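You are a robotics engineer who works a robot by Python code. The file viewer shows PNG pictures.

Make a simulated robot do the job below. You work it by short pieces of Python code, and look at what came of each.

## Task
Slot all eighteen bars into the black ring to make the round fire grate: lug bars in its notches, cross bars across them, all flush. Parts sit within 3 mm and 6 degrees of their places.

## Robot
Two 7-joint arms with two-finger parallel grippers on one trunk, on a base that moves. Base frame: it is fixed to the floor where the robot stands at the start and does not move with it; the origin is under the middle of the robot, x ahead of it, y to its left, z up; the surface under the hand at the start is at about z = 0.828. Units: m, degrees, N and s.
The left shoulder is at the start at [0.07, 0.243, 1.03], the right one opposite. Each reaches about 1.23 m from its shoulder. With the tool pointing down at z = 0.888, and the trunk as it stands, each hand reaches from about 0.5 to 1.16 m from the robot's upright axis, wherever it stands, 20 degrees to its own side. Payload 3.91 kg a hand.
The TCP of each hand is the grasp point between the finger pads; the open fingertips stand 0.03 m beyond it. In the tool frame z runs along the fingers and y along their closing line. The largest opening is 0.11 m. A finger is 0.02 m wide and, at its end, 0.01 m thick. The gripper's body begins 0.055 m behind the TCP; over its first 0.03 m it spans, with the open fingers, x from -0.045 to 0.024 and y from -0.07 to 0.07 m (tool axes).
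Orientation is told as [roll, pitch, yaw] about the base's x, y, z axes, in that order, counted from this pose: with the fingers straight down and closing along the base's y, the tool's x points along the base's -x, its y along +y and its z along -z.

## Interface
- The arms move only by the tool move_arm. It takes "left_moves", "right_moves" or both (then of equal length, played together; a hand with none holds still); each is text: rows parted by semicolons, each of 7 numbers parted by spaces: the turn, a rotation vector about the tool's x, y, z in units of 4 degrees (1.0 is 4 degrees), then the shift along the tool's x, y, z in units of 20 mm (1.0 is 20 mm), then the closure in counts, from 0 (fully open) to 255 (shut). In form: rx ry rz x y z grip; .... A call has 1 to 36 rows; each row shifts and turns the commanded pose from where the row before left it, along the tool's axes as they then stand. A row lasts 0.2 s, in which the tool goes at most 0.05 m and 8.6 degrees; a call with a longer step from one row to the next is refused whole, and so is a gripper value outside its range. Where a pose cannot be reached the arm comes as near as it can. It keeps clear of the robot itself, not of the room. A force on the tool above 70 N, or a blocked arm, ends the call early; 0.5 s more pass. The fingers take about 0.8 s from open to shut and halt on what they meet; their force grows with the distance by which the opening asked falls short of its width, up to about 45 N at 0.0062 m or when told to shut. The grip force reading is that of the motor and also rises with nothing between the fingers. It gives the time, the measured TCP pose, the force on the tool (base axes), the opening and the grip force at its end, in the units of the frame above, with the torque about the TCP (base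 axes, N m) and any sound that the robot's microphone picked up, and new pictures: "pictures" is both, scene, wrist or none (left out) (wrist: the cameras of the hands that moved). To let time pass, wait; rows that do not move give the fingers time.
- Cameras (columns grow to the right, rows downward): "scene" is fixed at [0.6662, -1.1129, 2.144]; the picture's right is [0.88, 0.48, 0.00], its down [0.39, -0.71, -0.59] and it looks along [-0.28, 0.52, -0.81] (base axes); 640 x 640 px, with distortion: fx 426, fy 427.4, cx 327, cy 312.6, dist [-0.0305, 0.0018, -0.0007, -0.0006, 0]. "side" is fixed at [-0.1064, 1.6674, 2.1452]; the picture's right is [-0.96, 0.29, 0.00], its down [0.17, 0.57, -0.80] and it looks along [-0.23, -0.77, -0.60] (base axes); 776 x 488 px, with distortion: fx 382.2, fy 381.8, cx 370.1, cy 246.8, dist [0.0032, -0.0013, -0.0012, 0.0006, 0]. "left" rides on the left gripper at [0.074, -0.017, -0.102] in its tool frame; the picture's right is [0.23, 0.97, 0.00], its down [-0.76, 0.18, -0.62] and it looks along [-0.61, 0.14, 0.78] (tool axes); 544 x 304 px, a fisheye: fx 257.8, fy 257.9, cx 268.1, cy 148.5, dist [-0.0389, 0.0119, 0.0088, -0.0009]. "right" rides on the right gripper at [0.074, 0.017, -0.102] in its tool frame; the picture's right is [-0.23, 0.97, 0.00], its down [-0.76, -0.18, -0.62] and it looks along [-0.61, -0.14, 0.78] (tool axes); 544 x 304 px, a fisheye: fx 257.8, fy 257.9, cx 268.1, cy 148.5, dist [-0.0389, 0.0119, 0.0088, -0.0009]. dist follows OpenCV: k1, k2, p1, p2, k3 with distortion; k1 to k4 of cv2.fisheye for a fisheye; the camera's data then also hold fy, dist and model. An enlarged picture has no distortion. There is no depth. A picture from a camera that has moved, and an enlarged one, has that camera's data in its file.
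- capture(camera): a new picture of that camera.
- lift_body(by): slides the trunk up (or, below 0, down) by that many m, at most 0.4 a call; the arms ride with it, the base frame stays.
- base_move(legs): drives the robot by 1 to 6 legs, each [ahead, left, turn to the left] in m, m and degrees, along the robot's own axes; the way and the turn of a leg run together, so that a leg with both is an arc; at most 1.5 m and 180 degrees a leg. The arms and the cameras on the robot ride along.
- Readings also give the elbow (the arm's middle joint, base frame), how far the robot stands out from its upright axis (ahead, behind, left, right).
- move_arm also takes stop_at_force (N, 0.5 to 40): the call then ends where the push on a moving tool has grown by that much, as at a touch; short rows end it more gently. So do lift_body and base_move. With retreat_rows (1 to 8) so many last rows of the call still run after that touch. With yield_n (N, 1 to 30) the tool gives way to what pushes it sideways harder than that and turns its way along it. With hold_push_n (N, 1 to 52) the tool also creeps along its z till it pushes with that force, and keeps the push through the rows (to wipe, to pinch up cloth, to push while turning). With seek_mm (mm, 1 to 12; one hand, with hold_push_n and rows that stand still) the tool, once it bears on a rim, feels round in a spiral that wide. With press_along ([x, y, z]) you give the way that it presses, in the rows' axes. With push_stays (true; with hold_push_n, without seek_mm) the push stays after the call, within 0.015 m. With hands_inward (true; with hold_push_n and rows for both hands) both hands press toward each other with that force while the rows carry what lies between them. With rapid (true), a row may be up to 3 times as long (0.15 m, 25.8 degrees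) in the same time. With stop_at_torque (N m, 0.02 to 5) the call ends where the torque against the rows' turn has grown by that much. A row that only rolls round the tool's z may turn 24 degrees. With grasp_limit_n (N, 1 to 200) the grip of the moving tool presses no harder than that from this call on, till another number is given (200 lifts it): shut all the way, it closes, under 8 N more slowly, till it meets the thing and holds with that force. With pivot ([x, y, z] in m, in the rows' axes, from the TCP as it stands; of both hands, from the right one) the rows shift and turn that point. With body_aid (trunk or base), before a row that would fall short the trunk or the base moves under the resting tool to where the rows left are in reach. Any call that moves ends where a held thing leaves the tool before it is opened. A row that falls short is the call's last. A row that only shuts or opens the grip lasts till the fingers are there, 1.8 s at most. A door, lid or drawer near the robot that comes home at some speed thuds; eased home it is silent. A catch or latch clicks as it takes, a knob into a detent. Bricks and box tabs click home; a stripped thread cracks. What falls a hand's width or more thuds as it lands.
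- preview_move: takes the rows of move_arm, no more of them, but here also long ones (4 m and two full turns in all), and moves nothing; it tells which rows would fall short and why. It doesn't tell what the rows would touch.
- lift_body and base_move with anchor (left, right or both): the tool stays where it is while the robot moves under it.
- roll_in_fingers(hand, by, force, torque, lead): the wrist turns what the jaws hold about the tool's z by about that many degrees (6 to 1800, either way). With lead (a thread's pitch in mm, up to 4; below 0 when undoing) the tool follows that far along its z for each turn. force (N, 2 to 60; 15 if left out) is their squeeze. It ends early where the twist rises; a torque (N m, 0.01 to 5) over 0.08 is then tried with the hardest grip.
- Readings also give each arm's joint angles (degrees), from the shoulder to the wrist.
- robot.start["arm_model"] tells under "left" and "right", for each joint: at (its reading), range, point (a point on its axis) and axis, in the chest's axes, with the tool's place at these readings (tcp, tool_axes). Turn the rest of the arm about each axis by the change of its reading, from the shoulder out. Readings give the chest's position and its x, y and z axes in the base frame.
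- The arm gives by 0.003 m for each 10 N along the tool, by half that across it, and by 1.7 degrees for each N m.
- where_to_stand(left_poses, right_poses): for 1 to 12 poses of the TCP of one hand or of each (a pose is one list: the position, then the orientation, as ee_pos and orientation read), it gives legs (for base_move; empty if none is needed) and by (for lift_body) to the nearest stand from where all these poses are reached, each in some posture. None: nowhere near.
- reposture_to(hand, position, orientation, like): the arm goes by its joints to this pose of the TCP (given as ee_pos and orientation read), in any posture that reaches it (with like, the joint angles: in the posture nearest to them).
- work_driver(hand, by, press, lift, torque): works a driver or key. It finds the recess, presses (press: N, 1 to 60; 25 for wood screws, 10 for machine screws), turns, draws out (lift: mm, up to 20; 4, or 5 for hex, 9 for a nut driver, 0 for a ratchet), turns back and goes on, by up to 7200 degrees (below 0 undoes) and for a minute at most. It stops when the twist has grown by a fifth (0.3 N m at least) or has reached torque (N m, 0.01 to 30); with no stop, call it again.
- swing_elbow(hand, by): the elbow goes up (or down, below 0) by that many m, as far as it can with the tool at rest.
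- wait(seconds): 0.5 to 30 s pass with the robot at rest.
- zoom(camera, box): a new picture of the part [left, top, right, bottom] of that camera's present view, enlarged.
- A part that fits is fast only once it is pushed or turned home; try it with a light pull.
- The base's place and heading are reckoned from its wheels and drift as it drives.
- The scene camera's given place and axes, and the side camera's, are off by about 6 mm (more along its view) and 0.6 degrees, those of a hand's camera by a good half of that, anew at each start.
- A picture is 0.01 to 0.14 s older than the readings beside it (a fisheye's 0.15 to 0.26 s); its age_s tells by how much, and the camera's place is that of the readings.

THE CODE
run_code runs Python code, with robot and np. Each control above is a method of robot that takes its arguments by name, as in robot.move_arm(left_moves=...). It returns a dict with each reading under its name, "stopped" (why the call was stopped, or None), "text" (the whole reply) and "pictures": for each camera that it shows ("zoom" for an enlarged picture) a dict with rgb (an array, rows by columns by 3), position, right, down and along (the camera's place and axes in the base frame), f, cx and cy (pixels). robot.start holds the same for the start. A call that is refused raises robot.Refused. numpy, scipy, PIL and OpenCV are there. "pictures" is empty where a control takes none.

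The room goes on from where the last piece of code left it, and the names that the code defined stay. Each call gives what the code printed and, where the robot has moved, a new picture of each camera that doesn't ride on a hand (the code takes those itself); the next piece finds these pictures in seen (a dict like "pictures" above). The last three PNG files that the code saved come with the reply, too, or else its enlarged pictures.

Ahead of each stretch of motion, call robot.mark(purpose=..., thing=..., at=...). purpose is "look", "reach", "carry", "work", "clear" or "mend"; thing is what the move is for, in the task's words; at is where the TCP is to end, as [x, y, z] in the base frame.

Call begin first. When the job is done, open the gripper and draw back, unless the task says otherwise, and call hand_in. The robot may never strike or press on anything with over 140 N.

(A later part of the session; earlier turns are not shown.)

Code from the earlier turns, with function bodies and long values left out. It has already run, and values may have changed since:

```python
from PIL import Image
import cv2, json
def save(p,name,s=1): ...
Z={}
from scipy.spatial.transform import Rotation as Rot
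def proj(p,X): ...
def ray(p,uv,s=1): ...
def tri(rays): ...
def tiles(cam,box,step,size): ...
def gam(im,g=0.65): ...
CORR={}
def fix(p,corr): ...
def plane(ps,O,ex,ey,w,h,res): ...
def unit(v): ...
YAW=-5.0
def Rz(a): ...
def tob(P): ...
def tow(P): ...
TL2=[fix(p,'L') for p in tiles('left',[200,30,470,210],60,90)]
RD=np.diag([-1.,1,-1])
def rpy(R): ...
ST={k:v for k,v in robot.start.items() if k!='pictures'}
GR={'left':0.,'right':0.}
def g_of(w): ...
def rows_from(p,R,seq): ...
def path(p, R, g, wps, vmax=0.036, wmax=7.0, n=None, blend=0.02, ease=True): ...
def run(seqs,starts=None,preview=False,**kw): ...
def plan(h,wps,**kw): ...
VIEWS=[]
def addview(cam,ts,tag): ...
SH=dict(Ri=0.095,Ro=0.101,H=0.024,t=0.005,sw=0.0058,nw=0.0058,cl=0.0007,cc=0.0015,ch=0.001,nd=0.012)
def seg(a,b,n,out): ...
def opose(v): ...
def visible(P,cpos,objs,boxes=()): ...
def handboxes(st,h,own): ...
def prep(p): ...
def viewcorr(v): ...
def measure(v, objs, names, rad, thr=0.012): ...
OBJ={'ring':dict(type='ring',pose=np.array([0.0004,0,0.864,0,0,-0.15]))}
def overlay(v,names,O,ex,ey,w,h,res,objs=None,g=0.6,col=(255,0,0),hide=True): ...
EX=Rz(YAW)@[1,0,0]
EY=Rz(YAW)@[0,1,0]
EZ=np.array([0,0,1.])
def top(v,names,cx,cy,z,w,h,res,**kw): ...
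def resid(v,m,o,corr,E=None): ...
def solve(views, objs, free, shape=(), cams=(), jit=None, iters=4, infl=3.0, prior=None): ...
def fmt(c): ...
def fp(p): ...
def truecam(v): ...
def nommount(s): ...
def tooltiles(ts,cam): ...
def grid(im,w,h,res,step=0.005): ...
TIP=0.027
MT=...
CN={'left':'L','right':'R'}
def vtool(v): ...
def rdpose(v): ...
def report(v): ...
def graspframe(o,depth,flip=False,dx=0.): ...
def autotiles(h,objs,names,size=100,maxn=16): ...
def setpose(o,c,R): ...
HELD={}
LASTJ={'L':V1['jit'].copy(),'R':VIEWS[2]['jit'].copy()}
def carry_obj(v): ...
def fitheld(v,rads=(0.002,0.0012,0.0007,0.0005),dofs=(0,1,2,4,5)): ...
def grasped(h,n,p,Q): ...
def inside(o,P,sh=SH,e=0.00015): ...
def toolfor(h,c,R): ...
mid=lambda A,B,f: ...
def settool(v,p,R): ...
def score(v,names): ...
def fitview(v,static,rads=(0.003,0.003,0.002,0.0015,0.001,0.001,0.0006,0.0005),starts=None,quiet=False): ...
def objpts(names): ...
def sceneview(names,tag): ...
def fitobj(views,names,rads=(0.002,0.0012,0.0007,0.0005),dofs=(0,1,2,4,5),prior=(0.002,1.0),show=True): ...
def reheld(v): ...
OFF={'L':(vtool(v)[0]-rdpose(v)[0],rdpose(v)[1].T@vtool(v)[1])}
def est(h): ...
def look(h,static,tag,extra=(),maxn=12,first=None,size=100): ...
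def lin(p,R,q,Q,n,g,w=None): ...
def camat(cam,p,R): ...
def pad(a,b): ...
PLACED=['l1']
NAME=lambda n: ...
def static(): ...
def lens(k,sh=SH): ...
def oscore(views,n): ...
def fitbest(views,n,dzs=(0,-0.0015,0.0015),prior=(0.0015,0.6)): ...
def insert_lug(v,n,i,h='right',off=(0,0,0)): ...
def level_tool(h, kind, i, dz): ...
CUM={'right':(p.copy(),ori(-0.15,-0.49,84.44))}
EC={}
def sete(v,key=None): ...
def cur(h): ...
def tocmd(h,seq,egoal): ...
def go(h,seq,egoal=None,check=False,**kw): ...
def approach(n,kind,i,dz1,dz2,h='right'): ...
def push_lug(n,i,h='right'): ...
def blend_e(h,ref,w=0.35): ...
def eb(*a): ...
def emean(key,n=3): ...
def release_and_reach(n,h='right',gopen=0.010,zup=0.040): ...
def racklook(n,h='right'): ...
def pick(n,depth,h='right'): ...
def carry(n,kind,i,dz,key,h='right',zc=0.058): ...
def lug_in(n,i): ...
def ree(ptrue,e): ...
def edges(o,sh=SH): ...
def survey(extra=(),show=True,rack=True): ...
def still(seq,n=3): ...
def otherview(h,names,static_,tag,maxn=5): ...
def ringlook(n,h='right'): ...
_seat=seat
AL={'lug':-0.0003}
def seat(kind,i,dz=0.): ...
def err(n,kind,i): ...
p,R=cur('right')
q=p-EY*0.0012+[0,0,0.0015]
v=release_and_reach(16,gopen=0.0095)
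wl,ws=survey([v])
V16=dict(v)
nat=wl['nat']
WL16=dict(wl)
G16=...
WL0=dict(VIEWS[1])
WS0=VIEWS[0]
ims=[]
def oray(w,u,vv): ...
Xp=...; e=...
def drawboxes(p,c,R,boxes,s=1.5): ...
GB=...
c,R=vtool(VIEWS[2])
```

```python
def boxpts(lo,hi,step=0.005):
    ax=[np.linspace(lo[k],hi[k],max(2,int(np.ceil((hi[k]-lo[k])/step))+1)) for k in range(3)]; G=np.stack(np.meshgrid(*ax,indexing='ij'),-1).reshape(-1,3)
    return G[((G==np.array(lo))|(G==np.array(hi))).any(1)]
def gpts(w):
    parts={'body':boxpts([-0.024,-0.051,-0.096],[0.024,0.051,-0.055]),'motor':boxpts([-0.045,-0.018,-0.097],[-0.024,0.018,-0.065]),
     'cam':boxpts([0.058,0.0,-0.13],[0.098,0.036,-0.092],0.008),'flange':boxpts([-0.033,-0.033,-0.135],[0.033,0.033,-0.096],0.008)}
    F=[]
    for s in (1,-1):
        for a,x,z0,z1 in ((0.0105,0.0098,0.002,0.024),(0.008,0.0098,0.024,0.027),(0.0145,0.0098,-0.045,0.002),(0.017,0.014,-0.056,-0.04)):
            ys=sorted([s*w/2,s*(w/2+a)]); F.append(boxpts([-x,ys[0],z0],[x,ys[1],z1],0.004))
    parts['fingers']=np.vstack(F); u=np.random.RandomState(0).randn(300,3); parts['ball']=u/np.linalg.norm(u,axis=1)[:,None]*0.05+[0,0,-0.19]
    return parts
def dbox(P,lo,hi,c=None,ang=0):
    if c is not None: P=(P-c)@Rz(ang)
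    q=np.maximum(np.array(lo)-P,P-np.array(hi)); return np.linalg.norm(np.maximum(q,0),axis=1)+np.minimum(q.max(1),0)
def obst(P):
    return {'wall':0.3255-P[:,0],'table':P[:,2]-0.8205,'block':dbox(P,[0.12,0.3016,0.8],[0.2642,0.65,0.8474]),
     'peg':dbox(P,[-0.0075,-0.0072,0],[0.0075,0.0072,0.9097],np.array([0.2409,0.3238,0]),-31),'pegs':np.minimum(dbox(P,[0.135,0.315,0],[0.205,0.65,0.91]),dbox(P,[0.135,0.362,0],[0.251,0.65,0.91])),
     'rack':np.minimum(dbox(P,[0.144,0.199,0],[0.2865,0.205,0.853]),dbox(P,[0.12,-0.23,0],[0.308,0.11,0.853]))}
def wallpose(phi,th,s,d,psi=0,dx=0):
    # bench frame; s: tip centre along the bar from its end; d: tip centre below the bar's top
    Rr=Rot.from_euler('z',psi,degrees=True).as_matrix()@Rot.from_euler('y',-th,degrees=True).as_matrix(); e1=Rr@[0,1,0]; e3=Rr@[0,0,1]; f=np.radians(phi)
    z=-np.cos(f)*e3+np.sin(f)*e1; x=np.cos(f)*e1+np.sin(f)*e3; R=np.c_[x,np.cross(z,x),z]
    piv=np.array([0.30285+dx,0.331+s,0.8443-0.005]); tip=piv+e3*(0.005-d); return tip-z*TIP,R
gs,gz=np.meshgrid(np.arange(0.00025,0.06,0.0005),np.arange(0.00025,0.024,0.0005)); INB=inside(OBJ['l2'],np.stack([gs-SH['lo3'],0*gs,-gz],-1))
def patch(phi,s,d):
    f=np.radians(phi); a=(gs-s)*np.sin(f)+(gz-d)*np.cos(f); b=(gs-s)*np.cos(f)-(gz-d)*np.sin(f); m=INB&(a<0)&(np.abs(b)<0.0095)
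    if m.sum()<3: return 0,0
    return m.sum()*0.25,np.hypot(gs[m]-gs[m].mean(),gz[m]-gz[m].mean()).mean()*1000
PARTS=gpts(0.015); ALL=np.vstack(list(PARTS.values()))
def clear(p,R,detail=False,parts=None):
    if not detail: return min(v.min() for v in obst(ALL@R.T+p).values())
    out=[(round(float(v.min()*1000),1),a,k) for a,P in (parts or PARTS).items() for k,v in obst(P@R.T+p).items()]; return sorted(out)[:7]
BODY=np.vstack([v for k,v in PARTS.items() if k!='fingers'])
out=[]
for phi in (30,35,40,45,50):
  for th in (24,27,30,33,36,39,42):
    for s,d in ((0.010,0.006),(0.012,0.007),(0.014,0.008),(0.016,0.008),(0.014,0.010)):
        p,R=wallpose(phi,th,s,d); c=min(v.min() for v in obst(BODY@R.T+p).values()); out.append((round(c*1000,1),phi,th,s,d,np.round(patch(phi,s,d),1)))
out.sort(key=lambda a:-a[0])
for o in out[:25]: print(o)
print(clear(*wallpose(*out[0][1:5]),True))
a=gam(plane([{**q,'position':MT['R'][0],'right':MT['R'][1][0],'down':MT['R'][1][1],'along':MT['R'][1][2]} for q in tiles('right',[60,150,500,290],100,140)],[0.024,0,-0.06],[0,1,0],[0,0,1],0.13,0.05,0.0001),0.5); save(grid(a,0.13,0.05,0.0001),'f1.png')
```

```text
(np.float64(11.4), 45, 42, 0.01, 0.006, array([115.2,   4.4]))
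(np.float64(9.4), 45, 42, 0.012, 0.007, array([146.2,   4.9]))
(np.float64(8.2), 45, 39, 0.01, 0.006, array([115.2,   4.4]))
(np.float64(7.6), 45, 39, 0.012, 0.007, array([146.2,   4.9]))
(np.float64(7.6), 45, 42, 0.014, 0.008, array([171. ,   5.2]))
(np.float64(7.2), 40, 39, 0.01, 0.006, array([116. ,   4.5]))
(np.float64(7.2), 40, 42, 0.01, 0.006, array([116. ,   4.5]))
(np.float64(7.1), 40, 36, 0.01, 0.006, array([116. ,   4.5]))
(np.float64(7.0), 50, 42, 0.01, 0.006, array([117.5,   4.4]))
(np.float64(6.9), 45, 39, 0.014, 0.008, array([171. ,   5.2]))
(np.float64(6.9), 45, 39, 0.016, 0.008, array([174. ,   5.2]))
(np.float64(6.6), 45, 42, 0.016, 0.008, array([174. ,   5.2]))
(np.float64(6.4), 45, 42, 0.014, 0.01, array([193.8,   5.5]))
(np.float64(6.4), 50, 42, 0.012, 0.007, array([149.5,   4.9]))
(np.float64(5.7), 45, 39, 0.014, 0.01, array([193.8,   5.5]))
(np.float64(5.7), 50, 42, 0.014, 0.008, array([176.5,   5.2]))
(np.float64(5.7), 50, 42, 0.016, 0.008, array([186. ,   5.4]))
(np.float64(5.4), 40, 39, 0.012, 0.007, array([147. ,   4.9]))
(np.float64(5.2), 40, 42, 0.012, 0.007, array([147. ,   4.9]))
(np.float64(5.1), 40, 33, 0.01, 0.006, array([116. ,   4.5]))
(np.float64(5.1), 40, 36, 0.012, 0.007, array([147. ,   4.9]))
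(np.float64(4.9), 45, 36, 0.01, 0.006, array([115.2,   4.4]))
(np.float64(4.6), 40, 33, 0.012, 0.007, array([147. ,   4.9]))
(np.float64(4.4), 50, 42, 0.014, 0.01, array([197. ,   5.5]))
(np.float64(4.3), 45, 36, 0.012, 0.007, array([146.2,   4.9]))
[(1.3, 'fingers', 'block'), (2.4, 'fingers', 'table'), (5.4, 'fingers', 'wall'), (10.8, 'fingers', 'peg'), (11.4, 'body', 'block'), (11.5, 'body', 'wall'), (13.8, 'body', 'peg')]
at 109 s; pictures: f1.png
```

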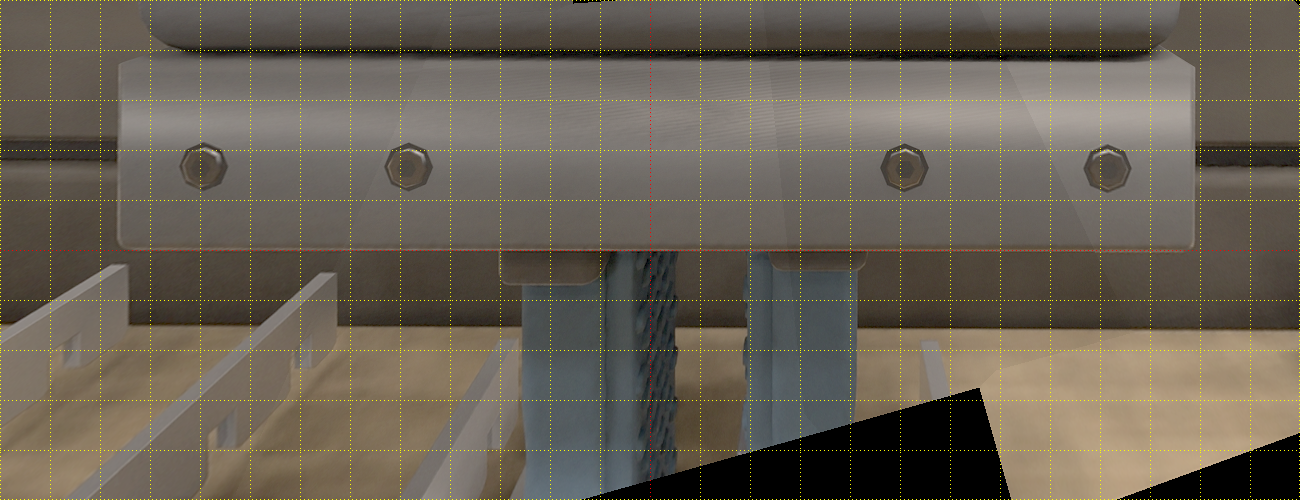

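```python
def gpts(w):
    parts={'body':boxpts([-0.025,-0.053,-0.096],[0.025,0.053,-0.058]),'motor':boxpts([-0.045,-0.018,-0.097],[-0.024,0.018,-0.066]),
     'cam':boxpts([0.058,0.0,-0.13],[0.098,0.036,-0.092],0.008),'flange':boxpts([-0.033,-0.033,-0.135],[0.033,0.033,-0.096],0.008)}
    F=[]
    for s in (1,-1):
        for a,x,z0,z1 in ((0.0105,0.0098,0.002,0.024),(0.008,0.0098,0.024,0.027),(0.0145,0.0098,-0.045,0.002),(0.0165,0.013,-0.058,-0.043)):
            ys=sorted([s*w/2,s*(w/2+a)]); F.append(boxpts([-x,ys[0],z0],[x,ys[1],z1],0.003))
    parts['fingers']=np.vstack(F); u=np.random.RandomState(0).randn(300,3); parts['ball']=u/np.linalg.norm(u,axis=1)[:,None]*0.05+[0,0,-0.19]
    return parts
def barobs(P,yc): return dbox(P,[0.30035,yc-0.081,0.8205],[0.30535,yc+0.081,0.8443])
out=[]
PARTS=gpts(0.016); ALL=np.vstack(list(PARTS.values()))
for psi in (0,-4):
 for phi in (35,40,45):
  for th in (27,30,33,36,39):
    for s,d in ((0.012,0.008),(0.014,0.009),(0.014,0.011)):
        p,R=wallpose(phi,th,s,d,psi); out.append((round(clear(p,R)*1000,1),psi,phi,th,s,d,round(barobs(PARTS['fingers']@R.T+p,0.412).min()*1000,1),np.round(patch(phi,s,d-0.002),1)))
out.sort(key=lambda a:-a[0])
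for o in out[:6]: print('end grip',o)
def pushpose(th,xt,y,zt):
    R=Rot.from_euler('y',-th,degrees=True).as_matrix()@RD; return np.array([xt,y,zt])-R[:,2]*TIP,R
P0=gpts(0.0)
for th in (13,14,15,16,17):
    for xt in (0.299,0.301,0.303): print('push',th,xt,clear(*pushpose(th,xt,0.45,0.8365),True,P0)[:3])
def sidepose(th,y,d,dx=0):
    Rr=Rot.from_euler('y',-th,degrees=True).as_matrix(); R=Rr@Rz(90)@RD; piv=np.array([0.30285+dx,y,0.8443-0.005]); tip=piv+Rr@[0,0,1]*(0.005-d); return tip-R[:,2]*TIP,R
for th in (24,26,28,30):
    for d in (0.011,0.013):
        p,R=sidepose(th,0.262,d); print('grip',th,d,clear(p,R,True,PARTS)[:4],round(barobs(PARTS['fingers']@R.T+p,0.3).min()*1000,1))
save(gam(plane([fix(q,viewcorr(WL16)) for q in WL16['tiles']],tow([0.2,0.47,0.9095]),-EY,-EX,0.36,0.15,0.00025)),'o1.png')
save(gam(plane([fix(q,viewcorr(WL0)) for q in WL0['tiles']],tow([0.2,0.47,0.9095]),-EY,-EX,0.36,0.15,0.00025)),'o2.png')
```

```text
end grip (np.float64(2.5), -4, 40, 30, 0.012, 0.008, np.float64(0.3), array([130. ,   4.7]))
end grip (np.float64(2.3), 0, 40, 33, 0.012, 0.008, np.float64(-0.9), array([130. ,   4.7]))
end grip (np.float64(2.3), -4, 40, 33, 0.012, 0.008, np.float64(-0.3), array([130. ,   4.7]))
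end grip (np.float64(2.0), -4, 45, 30, 0.012, 0.008, np.float64(-0.1), array([131. ,   4.7]))
end grip (np.float64(1.9), 0, 40, 36, 0.012, 0.008, np.float64(-1.5), array([130. ,   4.7]))
end grip (np.float64(1.9), -4, 40, 36, 0.012, 0.008, np.float64(-1.0), array([130. ,   4.7]))
push 13 0.299 [(3.6, 'motor', 'wall'), (5.8, 'body', 'pegs'), (13.8, 'fingers', 'table')]
push 13 0.301 [(1.6, 'motor', 'wall'), (7.5, 'body', 'pegs'), (13.8, 'fingers', 'table')]
push 13 0.303 [(-0.4, 'motor', 'wall'), (9.3, 'body', 'pegs'), (13.0, 'fingers', 'wall')]
push 14 0.299 [(4.3, 'body', 'pegs'), (5.3, 'motor', 'wall'), (13.6, 'fingers', 'table')]
push 14 0.301 [(3.3, 'motor', 'wall'), (5.9, 'body', 'pegs'), (13.6, 'fingers', 'table')]
push 14 0.303 [(1.3, 'motor', 'wall'), (7.8, 'body', 'pegs'), (13.0, 'fingers', 'wall')]
push 15 0.299 [(2.8, 'body', 'pegs'), (7.1, 'motor', 'wall'), (13.5, 'fingers', 'table')]
push 15 0.301 [(4.4, 'body', 'pegs'), (5.1, 'motor', 'wall'), (13.5, 'fingers', 'table')]
push 15 0.303 [(3.1, 'motor', 'wall'), (6.2, 'body', 'pegs'), (13.0, 'fingers', 'wall')]
push 16 0.299 [(1.4, 'body', 'pegs'), (8.9, 'motor', 'wall'), (12.9, 'fingers', 'pegs')]
push 16 0.301 [(2.9, 'body', 'pegs'), (6.9, 'motor', 'wall'), (13.3, 'fingers', 'table')]
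push 16 0.303 [(4.7, 'body', 'pegs'), (4.9, 'motor', 'wall'), (13.1, 'fingers', 'wall')]
push 17 0.299 [(0.5, 'body', 'pegs'), (10.7, 'motor', 'wall'), (11.4, 'fingers', 'pegs')]
push 17 0.301 [(1.3, 'body', 'pegs'), (8.7, 'motor', 'wall'), (11.6, 'cam', 'pegs')]
push 17 0.303 [(3.3, 'body', 'pegs'), (6.7, 'motor', 'wall'), (11.6, 'cam', 'pegs')]
grip 24 0.011 [(4.5, 'fingers', 'wall'), (6.4, 'body', 'wall'), (6.8, 'fingers', 'table'), (10.2, 'motor', 'peg')] 2.4
grip 24 0.013 [(3.7, 'fingers', 'wall'), (5.0, 'fingers', 'table'), (5.6, 'body', 'wall'), (10.1, 'motor', 'peg')] 1.6
grip 26 0.011 [(4.7, 'fingers', 'wall'), (6.4, 'fingers', 'table'), (8.3, 'motor', 'peg'), (9.6, 'body', 'wall')] 2.1
grip 26 0.013 [(3.8, 'fingers', 'wall'), (4.6, 'fingers', 'table'), (8.1, 'motor', 'peg'), (8.8, 'body', 'wall')] 1.2
grip 28 0.011 [(4.9, 'fingers', 'wall'), (6.0, 'fingers', 'table'), (7.0, 'motor', 'peg'), (12.9, 'body', 'wall')] 1.7
grip 28 0.013 [(4.0, 'fingers', 'wall'), (4.2, 'fingers', 'table'), (6.9, 'motor', 'peg'), (12.0, 'body', 'wall')] 0.8
grip 30 0.011 [(5.1, 'fingers', 'wall'), (5.6, 'fingers', 'table'), (6.8, 'motor', 'peg'), (16.3, 'body', 'wall')] 1.4
grip 30 0.013 [(3.9, 'fingers', 'table'), (4.1, 'fingers', 'wall'), (6.9, 'motor', 'peg'), (15.3, 'body', 'wall')] 0.4
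at 109 s; pictures: o1.png, o2.png
```

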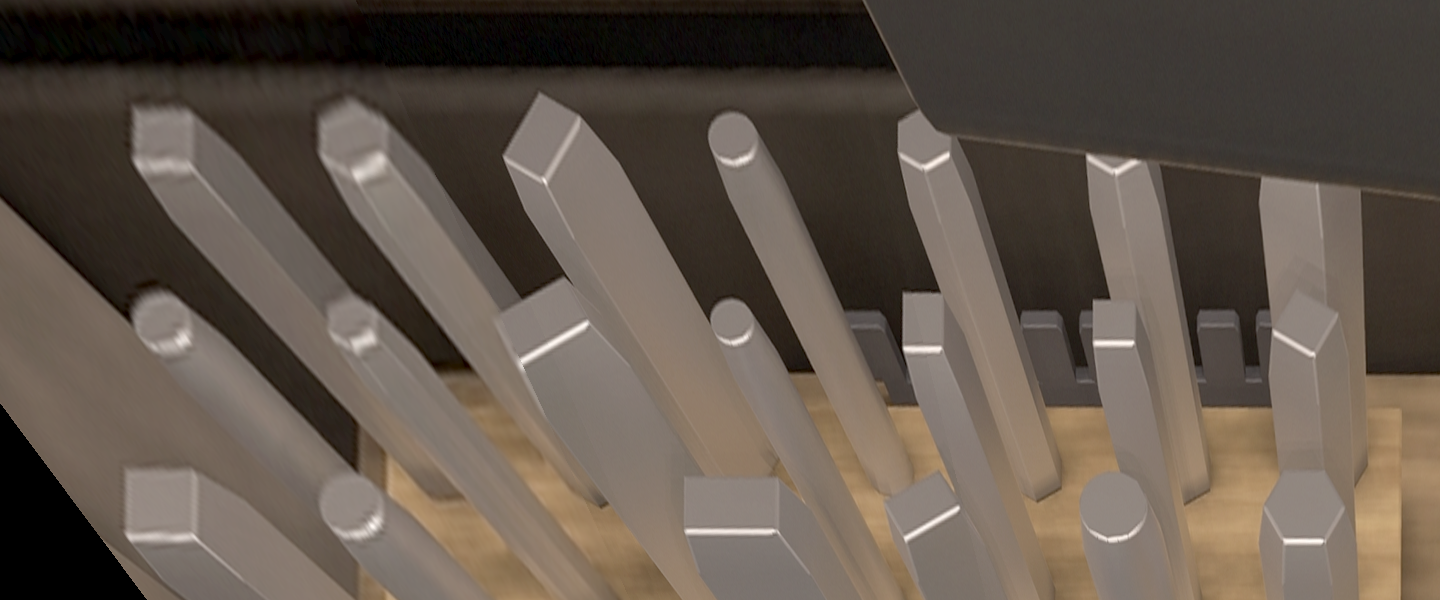

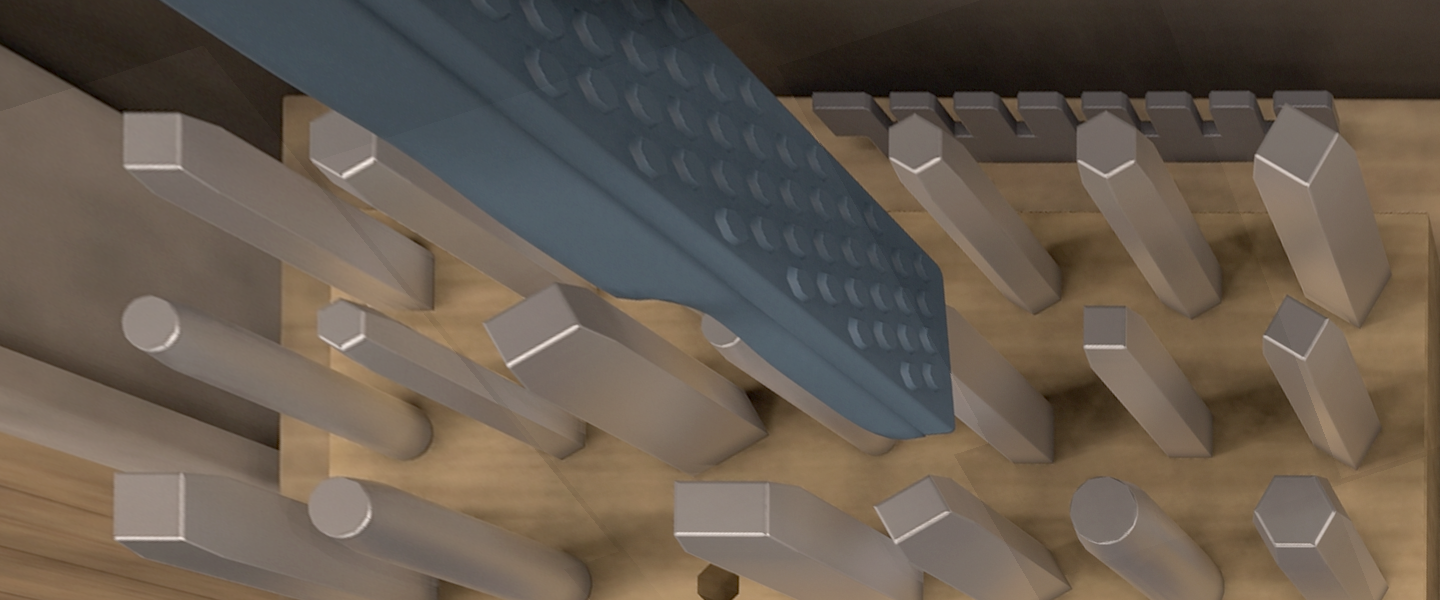

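```python
AL['lug']=-0.0005
pick(16,0.014); carry(16,'lug',2,0.030,'lughover'); v,vl=lug_in(16,2)
```

```text
right t 110.5 b [0.2109 0.1558 0.869 ] ori [-0.3, -0.3, -5.2] F [1.1, -0.1, 1.4] T [-0.02, 0.04, -0.02] op 0.0048 gf 44.8 stop None 
right t 114.4 b [0.0384 0.0006 0.9069] ori [-0.1, 0.3, 84.6] F [0.3, -0.4, -0.8] T [0.04, 0.01, 0.01] op 0.0049 gf 45.1 stop None 
 view [('R', 'ring 16', 1365, 0.093)] score 865 sd [0.15 0.18 0.09 0.06 0.04 0.03] jit [-0.43 -1.81 -0.13  0.06  0.09 -0.01]
  tool(model) [ 40.93  -0.8  905.21] [ 0.03  0.26 84.57]  model-reading [ 2.4  -1.67 -1.69] [ 0.06  0.13 -0.03]
 observer [('L', 'obs', 1792, 0.062)] [ 3.08  0.1   2.3   0.04 -0.1  -0.15]
 obj [('R', 'ring 16', 74, 0.046), ('L', 'obs', 141, 0.069)]
   16 [ 40.98  -0.18 890.84  -0.4    0.58  89.41] sd [0.07, 0.08, 0.11, 0.31, 0.14, 0.07]
   score [59, 118]
   in tool [-0.69 -0.05 14.37] [-0.43  0.33 -0.16]
  ERR 16 along 0.29 across 1.09 up 27.75 roll -0.39 pitch 0.50 yaw -0.25
  e[lughover] [-0.48 -1.35  0.3  -0.23  0.24  0.08]
right t 116.4 b [0.0411 0.0001 0.8932] ori [0.2, -0.2, 85.1] F [0.4, -1.1, -2.4] T [-0.03, -0.01, 0.05] op 0.0049 gf 45.3 stop None 
 view [('R', 'ring 16', 1188, 0.088)] score 759 sd [0.14 0.19 0.09 0.07 0.05 0.03] jit [-0.3  -0.84  0.55  0.1   0.04  0.01]
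  tool(model) [ 43.29  -0.48 891.45] [ 0.38 -0.13 85.06]  model-reading [ 2.08 -0.75 -1.75] [-0.06  0.18 -0.04]
 observer [('L', 'obs', 1767, 0.063)] [ 3.02 -0.04  2.03  0.02 -0.1  -0.13]
 obj [('R', 'ring 16', 73, 0.026), ('L', 'obs', 136, 0.07)]
   16 [ 43.22   0.22 877.2    0.32   0.13  89.98] sd [0.07, 0.09, 0.12, 0.29, 0.16, 0.07]
   score [65, 110]
   in tool [-0.67 -0.03 14.25] [-0.06  0.26 -0.08]
  ERR 16 along 0.72 across -1.15 up 14.12 roll 0.33 pitch 0.05 yaw 0.32
  e[luglow] [ 0.91 -0.11  0.66 -0.32  0.18  0.34]
right t 118.4 b [ 0.0392 -0.002   0.8793] ori [-0.1, -0.3, 84.5] F [-0.9, 2.8, 4.4] T [-0.05, 0.0, 0.01] op 0.0049 gf 45.3 stop None 
  mean force [1.11, 2.22, 3.4]
 view [('R', 'ring 16', 1082, 0.082)] score 733 sd [0.13 0.18 0.09 0.08 0.05 0.03] jit [-0.06 -1.57  0.21  0.02 -0.02 -0.04]
  tool(model) [ 41.8   -2.19 877.34] [-0.04 -0.32 84.6 ]  model-reading [ 2.55 -0.42 -1.96] [0.03 0.06 0.1 ]
 observer [('L', 'obs', 1717, 0.067)] [ 3.02 -0.03  2.12  0.02 -0.1  -0.12]
 obj [('R', 'ring 16', 73, 0.032), ('L', 'obs', 126, 0.073)]
   16 [ 41.82  -1.5  863.1   -0.22   0.07  89.51] sd [0.07, 0.09, 0.15, 0.3, 0.2, 0.08]
   score [66, 108]
   in tool [-0.61 -0.01 14.25] [-0.19  0.4  -0.09]
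  ERR 16 along -0.98 across 0.24 up 0.02 roll -0.21 pitch -0.01 yaw -0.15
at 118 s; pictures: scene, side, o2.png
```

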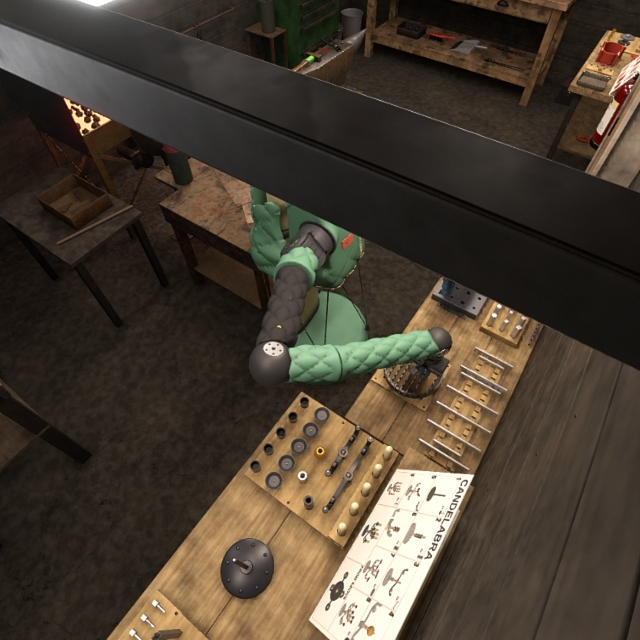

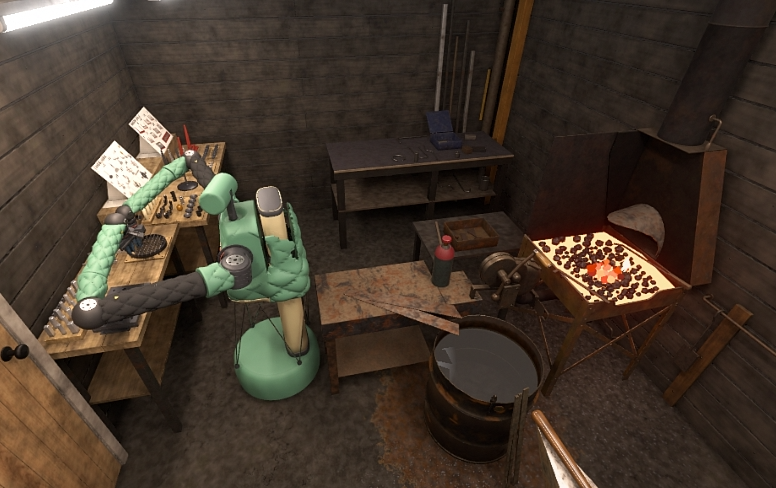

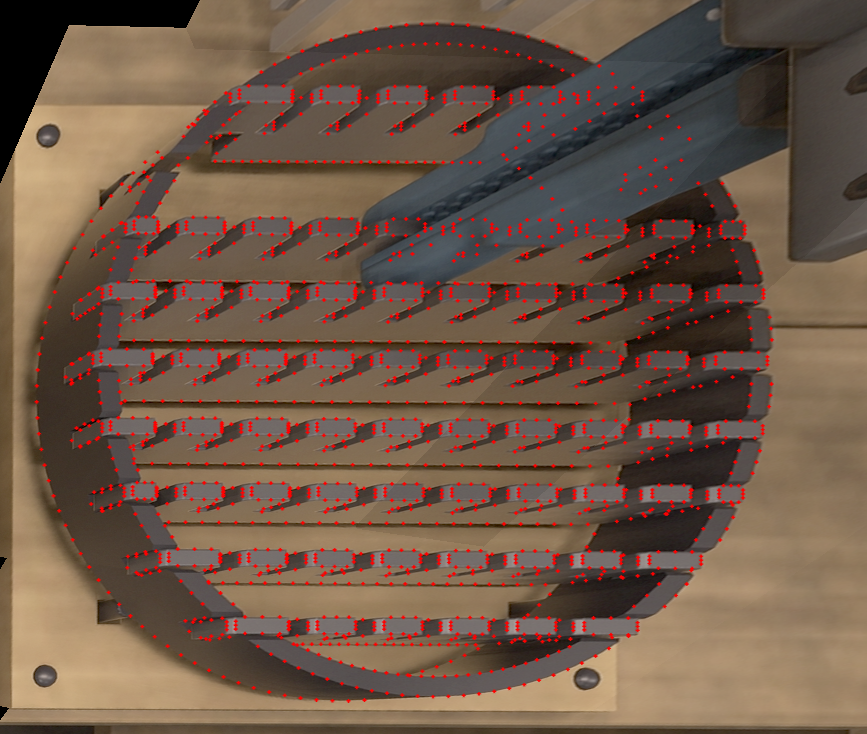

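```python
def b2w(p,R): return tow(p),Rz(YAW)@R
def w2b(p,R): return tob(p),Rz(YAW).T@R
def go2(sl,sr,el=None,er=None,**kw):
    sl,sr=pad(sl,sr); cl,e1=tocmd('left',sl,el); cr,e2=tocmd('right',sr,er); st={'left':CUM['left'],'right':CUM['right']}
    t=run({'left':cl,'right':cr},starts=st,preview=True); assert 'every row is in reach' in t,t
    res=run({'left':cl,'right':cr},starts=st,**kw); EC['left']=e1; EC['right']=e2; CUM['left']=cl[-1][:2]; CUM['right']=cr[-1][:2]
    if res['stopped']: print(res['text'])
    return res
def minclear(seq,parts):
    return sorted([clear(*w2b(q,Q),True,parts)[0]+(i,) for i,(q,Q,g) in enumerate(seq)])[:3]
P0L={k:(P*[1,-1,1]) for k,P in P0.items()}
PARK=vtool(vl); CUM['left']=(PARK[0].copy(),PARK[1].copy()); EC['left']=np.zeros(6); PARKJ=LASTJ['L'].copy()
pl,Rl=cur('left'); TH=15.5
hv=b2w(*pushpose(TH,0.291,0.5115,0.885)); w1=b2w(*pushpose(TH,0.27,0.50,0.965))
sl=path(pl,Rl,GR['left'],[(w1[0],w1[1],255),(b2w(*pushpose(TH,0.289,0.5115,0.935))[0],hv[1],255),(hv[0],hv[1],255)],vmax=0.03,blend=0.015)
p,R=cur('right'); g=g_of(0.0095); wr=b2w(*sidepose(24,0.10,0.011)); wr=(wr[0]+tow([-0.10,0,0.10])-tow([0,0,0]),wr[1])
sr=[(p,R,g)]+path(p,R,g,[(p+[0,0,0.024],R,g),(p+(wr[0]-p)*[0.1,0.1,0]+[0,0,0.05],R,g),(wr[0],wr[1],g_of(0.016))],n=len(sl),blend=0.012)
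sl=[(pl,Rl,GR['left'])]+sl
print(len(sl),minclear(sl,P0L),tob(wr[0]))
robot.mark(purpose='reach',thing='lug bar at the wall: behind its far end',at=list(map(float,hv[0])))
res=go2(still(sl),still(sr)); PLACED.append(HELD.pop('right')[0])
nat=robot.capture(camera='left')['pictures']['left']; save(gam(nat['rgb']),'l.png',2)
nat=robot.capture(camera='right')['pictures']['right']; save(gam(nat['rgb']),'r.png',2)
```

```text
19 [(16.0, 'motor', 'wall', 18), (16.3, 'motor', 'wall', 17), (17.2, 'motor', 'wall', 16)] [0.1943 0.1    0.9585]
left t 124.4 b [0.2813 0.5137 0.9142] ori [-0.2, -15.7, -5.1] F [0.2, 0.0, -0.1] T [0.02, 0.01, 0.0] op 0.0 gf 35.4 stop None 
right t 124.4 b [0.1898 0.1006 0.9603] ori [-24.0, -0.6, 85.0] F [-0.7, 0.8, 0.6] T [0.0, -0.02, 0.01] op 0.0158 gf 0.0 stop None
at 124 s; pictures: scene, side, l.png, r.png
```

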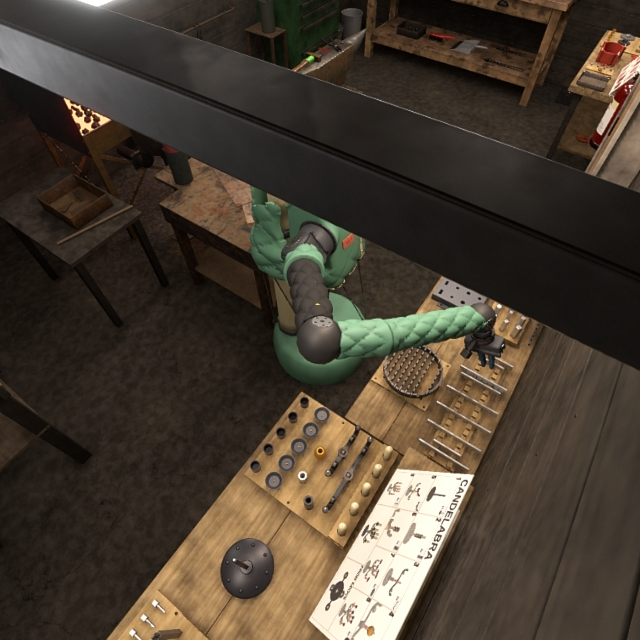

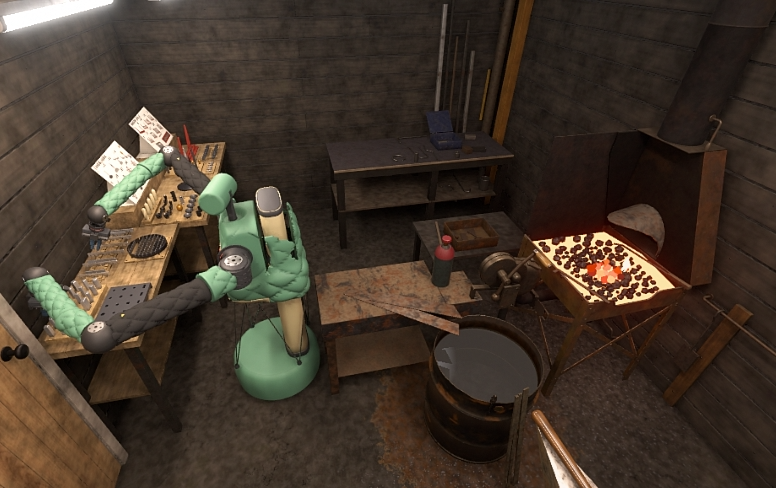

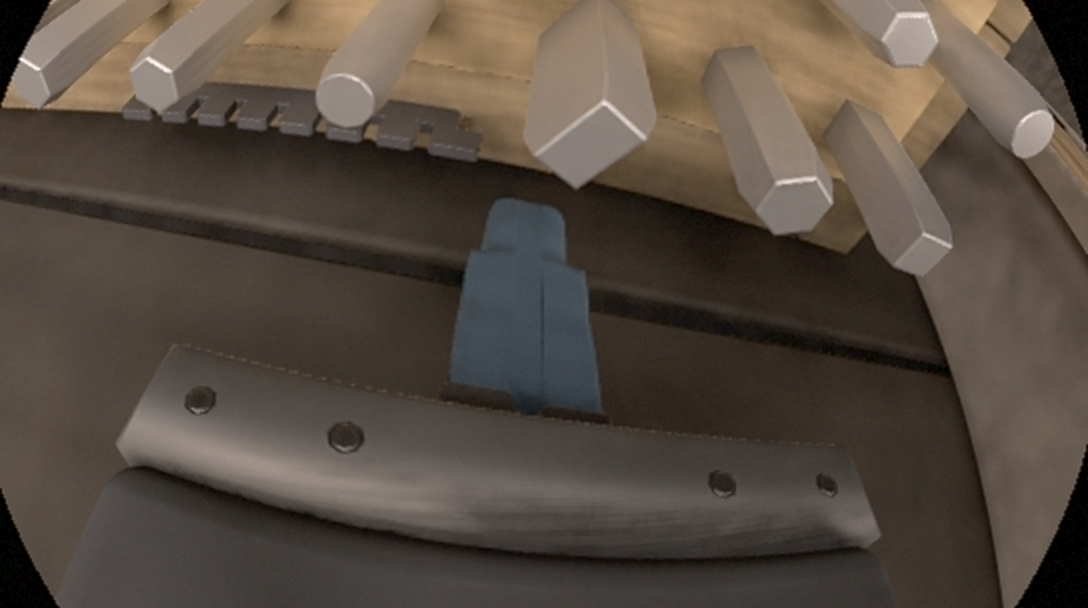

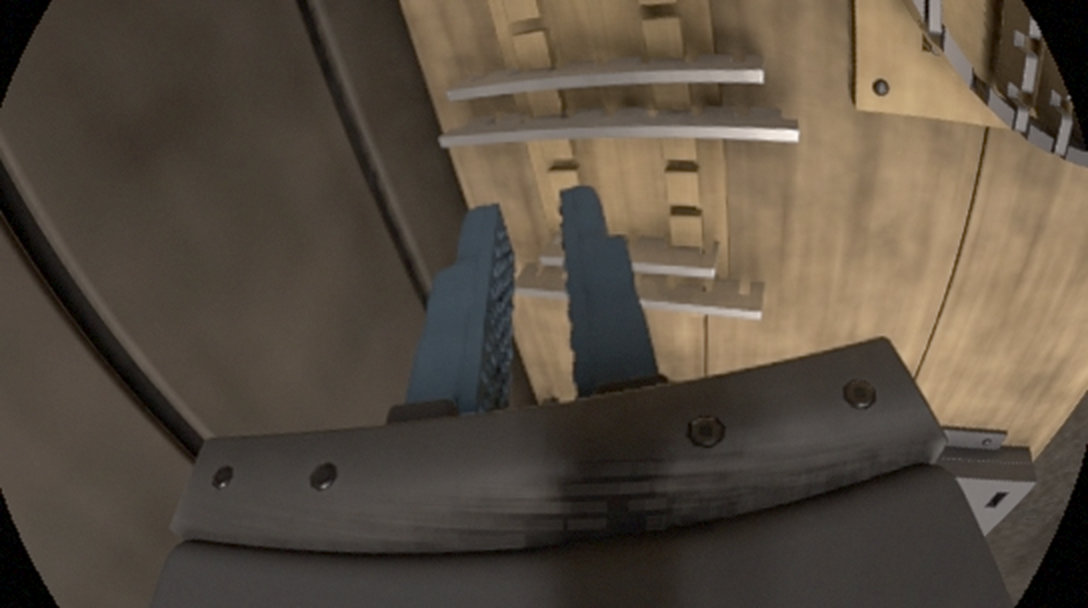

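```python
def look_prior(h,names,tag,ts=None,sig=(0.0012,0.25),rads=(0.003,0.002,0.0012,0.0007,0.0005)):
    cam=CN[h]; nat=robot.capture(camera=h)['pictures'][h]
    v=dict(cam=cam,tiles=[nat],tag=tag,st=dict(ST),nat=nat); settool(v,*est(h)); carry_obj(v)
    v['tiles']=ts or autotiles(h,OBJ,names,maxn=6)[1]; c0=CORR[cam].copy(); CORR[cam]=c0+v['jit']; v['jit']=np.zeros(6)
    try:
        for rad in rads: v['M']=measure(v,OBJ,names,rad); stats,sd=solve([v],OBJ,{},jit=sig,iters=3)
    finally: d=v['jit'].copy(); v['jit']=CORR[cam]+v['jit']-c0; CORR[cam]=c0
    print(' view',stats,'moved',fmt(d),'sd',fmt(np.array([sd[('j',0,k)] for k in range(6)]))); report(v); return v
OFF['L']=(PARK[0]-rdpose(vl)[0],rdpose(vl)[1].T@PARK[1])
print(tob(cur('left')[0]),rpy(cur('left')[1]),tob(est('left')[0]),rpy(est('left')[1]))
vp=look_prior('left',['l2'],'push hover',ts=tiles('left',[0,0,480,130],75,100)[:14])
save(overlay(vp,['l2'],tow([0.30035,0.43,0.835]),EY,-EZ,0.22,0.06,0.00016),'o1.png')
save(gam(plane([fix(q,viewcorr(vp)) for q in vp['tiles']],tow([0.2,0.47,0.9095]),-EY,-EX,0.36,0.15,0.00025)),'o2.png')
# groove in the wall: a level line, seen from three places
def wallrays(w,pic,uvs,s): return [ray(fix(pic,viewcorr(w)),uv,s) for uv in uvs]
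w15=[w for w in VIEWS if w['tag']=='hover 15'][0]
rs=wallrays(vp,vp['nat'],[(200,219),(400,256),(700,310)],2)+wallrays(VIEWS[1],Z['l_wall'],[(100,352),(400,428),(650,490)],1.5)
A_=np.array([[d[2]/(d@EX),-1] for o,d in rs]); b_=np.array([(tob(o)[0])*d[2]/(d@EX)-o[2] for o,d in rs]); print('groove x,z',np.linalg.lstsq(A_,b_,rcond=None)[:2])
```

```text
[0.2838 0.5115 0.911 ] [ -0.  -15.5  -5. ] [0.2853 0.5125 0.9117] [ -0.2982 -15.614   -5.1703]
 view [('L', 'push hover', 216, 0.063)] moved [-1.57 -0.49  1.55  0.05  0.05 -0.06] sd [0.45 0.58 0.53 0.18 0.15 0.07]
  tool(model) [286.49 511.22 910.44] [ -0.33 -15.56  -5.09]  model-reading [ 4.95 -2.89 -3.76] [-0.11  0.15 -0.03]
groove x,z (array([0.3346, 0.869 ]), array([0.]))
at 124 s; pictures: o1.png, o2.png
```

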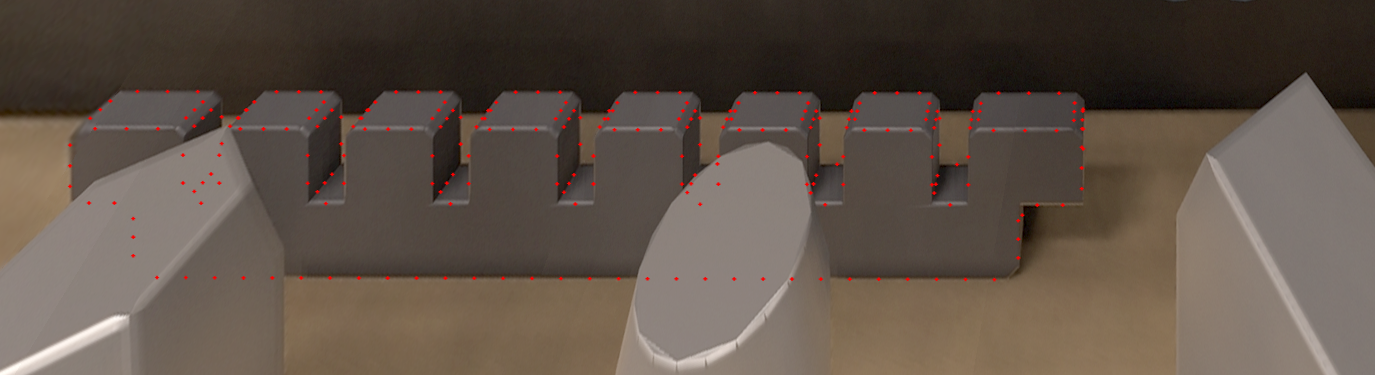

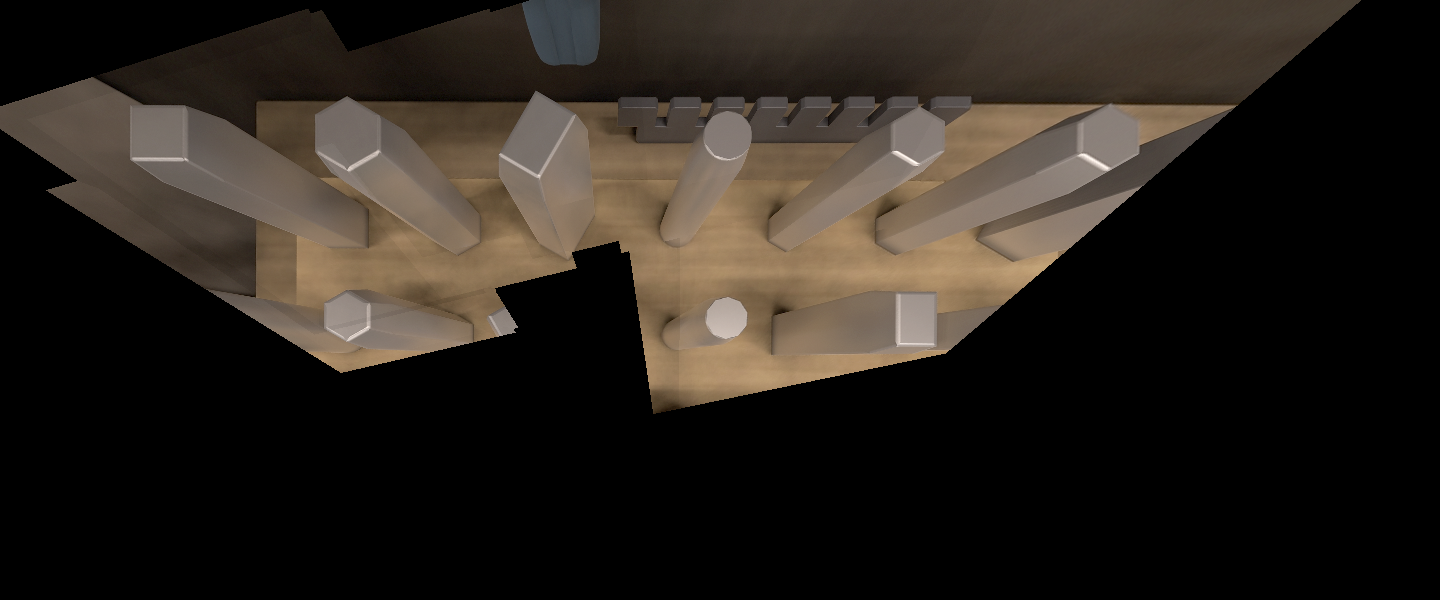

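```python
sete(vp); OFF['L']=(vtool(vp)[0]-rdpose(vp)[0],rdpose(vp)[1].T@vtool(vp)[1])
p,R=cur('left'); a=b2w(*pushpose(TH,0.3015,0.5095,0.862)); q,Q=b2w(*pushpose(TH,0.302,0.5085,0.838))
seq=still(lin(p,R,a[0],Q,4,255,[2,3,3,3])+lin(a[0],Q,q,Q,5,255,[5,5,5,5,3])); print(minclear(seq,P0L))
robot.mark(purpose='reach',thing='lug bar at the wall: behind its far end',at=list(map(float,q)))
res=go('left',seq,stop_at_force=4); print(ST['left_mean force'])
vp=look_prior('left',['l2'],'push start',ts=tiles('left',[0,0,380,200],90,110)[:10]); print(clear(*w2b(*vtool(vp)),True,P0L)); print('target',tob(q))
save(gam(vp['nat']['rgb']),'l.png',2); save(overlay(vp,['l2'],tow([0.30035,0.43,0.835]),EY,-EZ,0.22,0.06,0.00016),'o1.png')
```

```text
e[None] [ 2.7  -0.28 -0.58 -0.32 -0.06 -0.18]
[(5.0, 'motor', 'wall', 8), (5.0, 'motor', 'wall', 9), (5.0, 'motor', 'wall', 10)]
left t 127.2 b [0.2883 0.5103 0.8681] ori [0.3, -15.6, -4.9] F [-0.3, -0.1, 0.2] T [0.01, 0.02, 0.0] op 0.0 gf 35.2 stop None 
[0.03, -0.06, -0.03]
 view [('L', 'push start', 135, 0.059)] moved [ 0.15  0.22 -0.24 -0.02 -0.04 -0.03] sd [0.42 0.53 0.51 0.2  0.18 0.08]
  tool(model) [293.45 507.88 864.69] [  0.12 -15.49  -4.89]  model-reading [ 4.9  -2.83 -3.41] [-0.16  0.13 -0.04]
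[(4.8, 'body', 'pegs'), (6.3, 'motor', 'wall'), (15.4, 'fingers', 'wall'), (15.5, 'fingers', 'table'), (15.8, 'fingers', 'pegs'), (17.1, 'cam', 'pegs'), (23.0, 'fingers', 'block')]
target [0.2948 0.5085 0.864 ]
at 127 s; pictures: scene, side, l.png, o1.png
```

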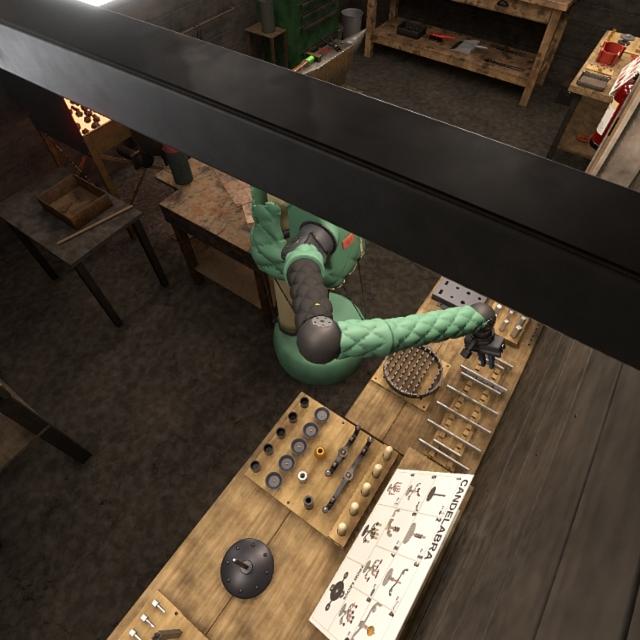

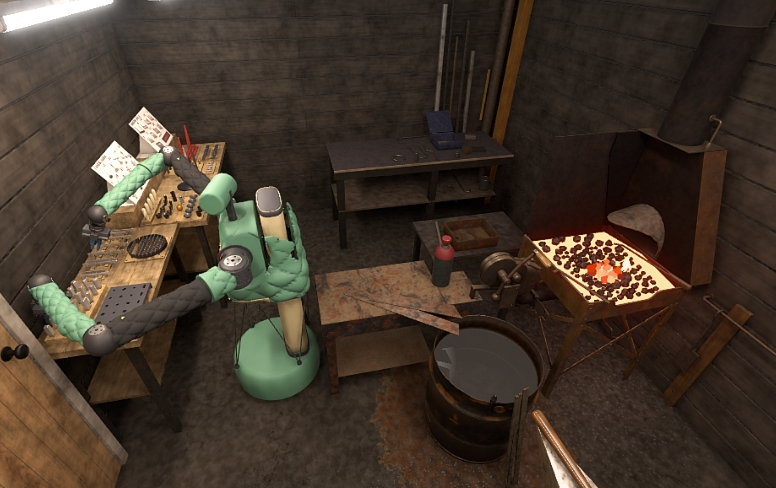

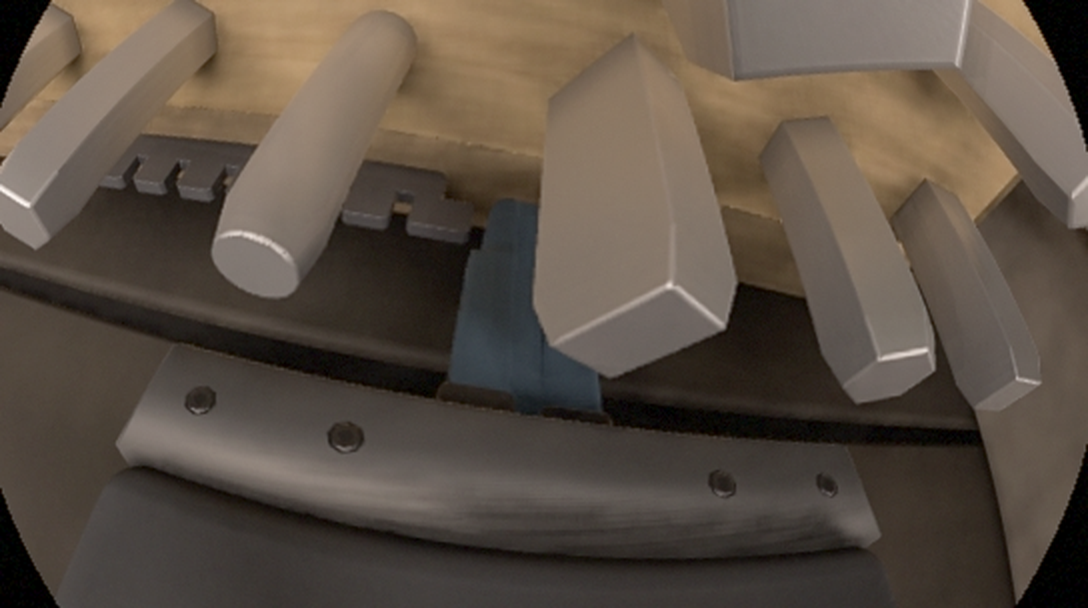

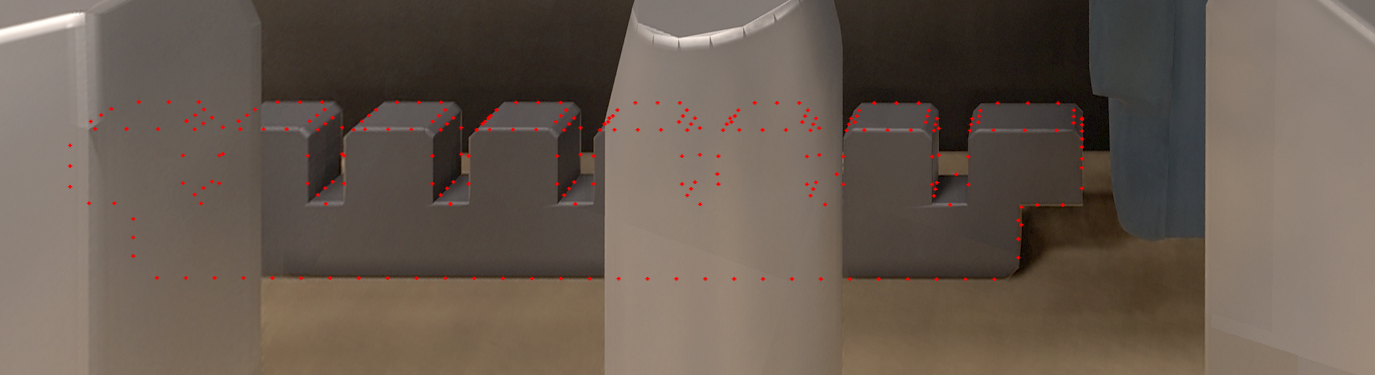

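```python
sete(vp); p,R=cur('left')
a,Q=b2w(*pushpose(TH,0.3018,0.5045,0.838)); q,_=b2w(*pushpose(TH,0.3018,0.455,0.838))
seq=still([(a,Q,255)]+lin(a,Q,q,Q,11,255,[3]+[5]*9+[3]))
robot.mark(purpose='work',thing='slide the lug bar along the wall, out from behind the pegs',at=list(map(float,q)))
res=go('left',seq,stop_at_force=5); print(ST['left_mean force'])
OBJ['l2']['pose'][1]=tob(est('left')[0])[1]-0.0103-0.081
ws=sceneview(['l2'],'push'); print(fp(OBJ['l2']['pose']))
save(top(ws,['l2'],0.28,0.33,0.8445,0.30,0.11,0.00025),'o1.png')
nat=robot.capture(camera='left')['pictures']['left']; save(gam(nat['rgb']),'l.png',2)
```

```text
e[None] [ 1.37 -0.9   0.09 -0.2  -0.05 -0.04]
left t 130.4 b [0.2904 0.4559 0.8657] ori [0.3, -15.6, -4.9] F [0.3, 0.5, 0.7] T [0.02, -0.01, -0.01] op 0.0 gf 35.1 stop None 
[0.15, 0.61, -0.1]
[302.85 362.19 844.33   0.     0.    90.09]
at 130 s; pictures: scene, side, o1.png, l.png
```

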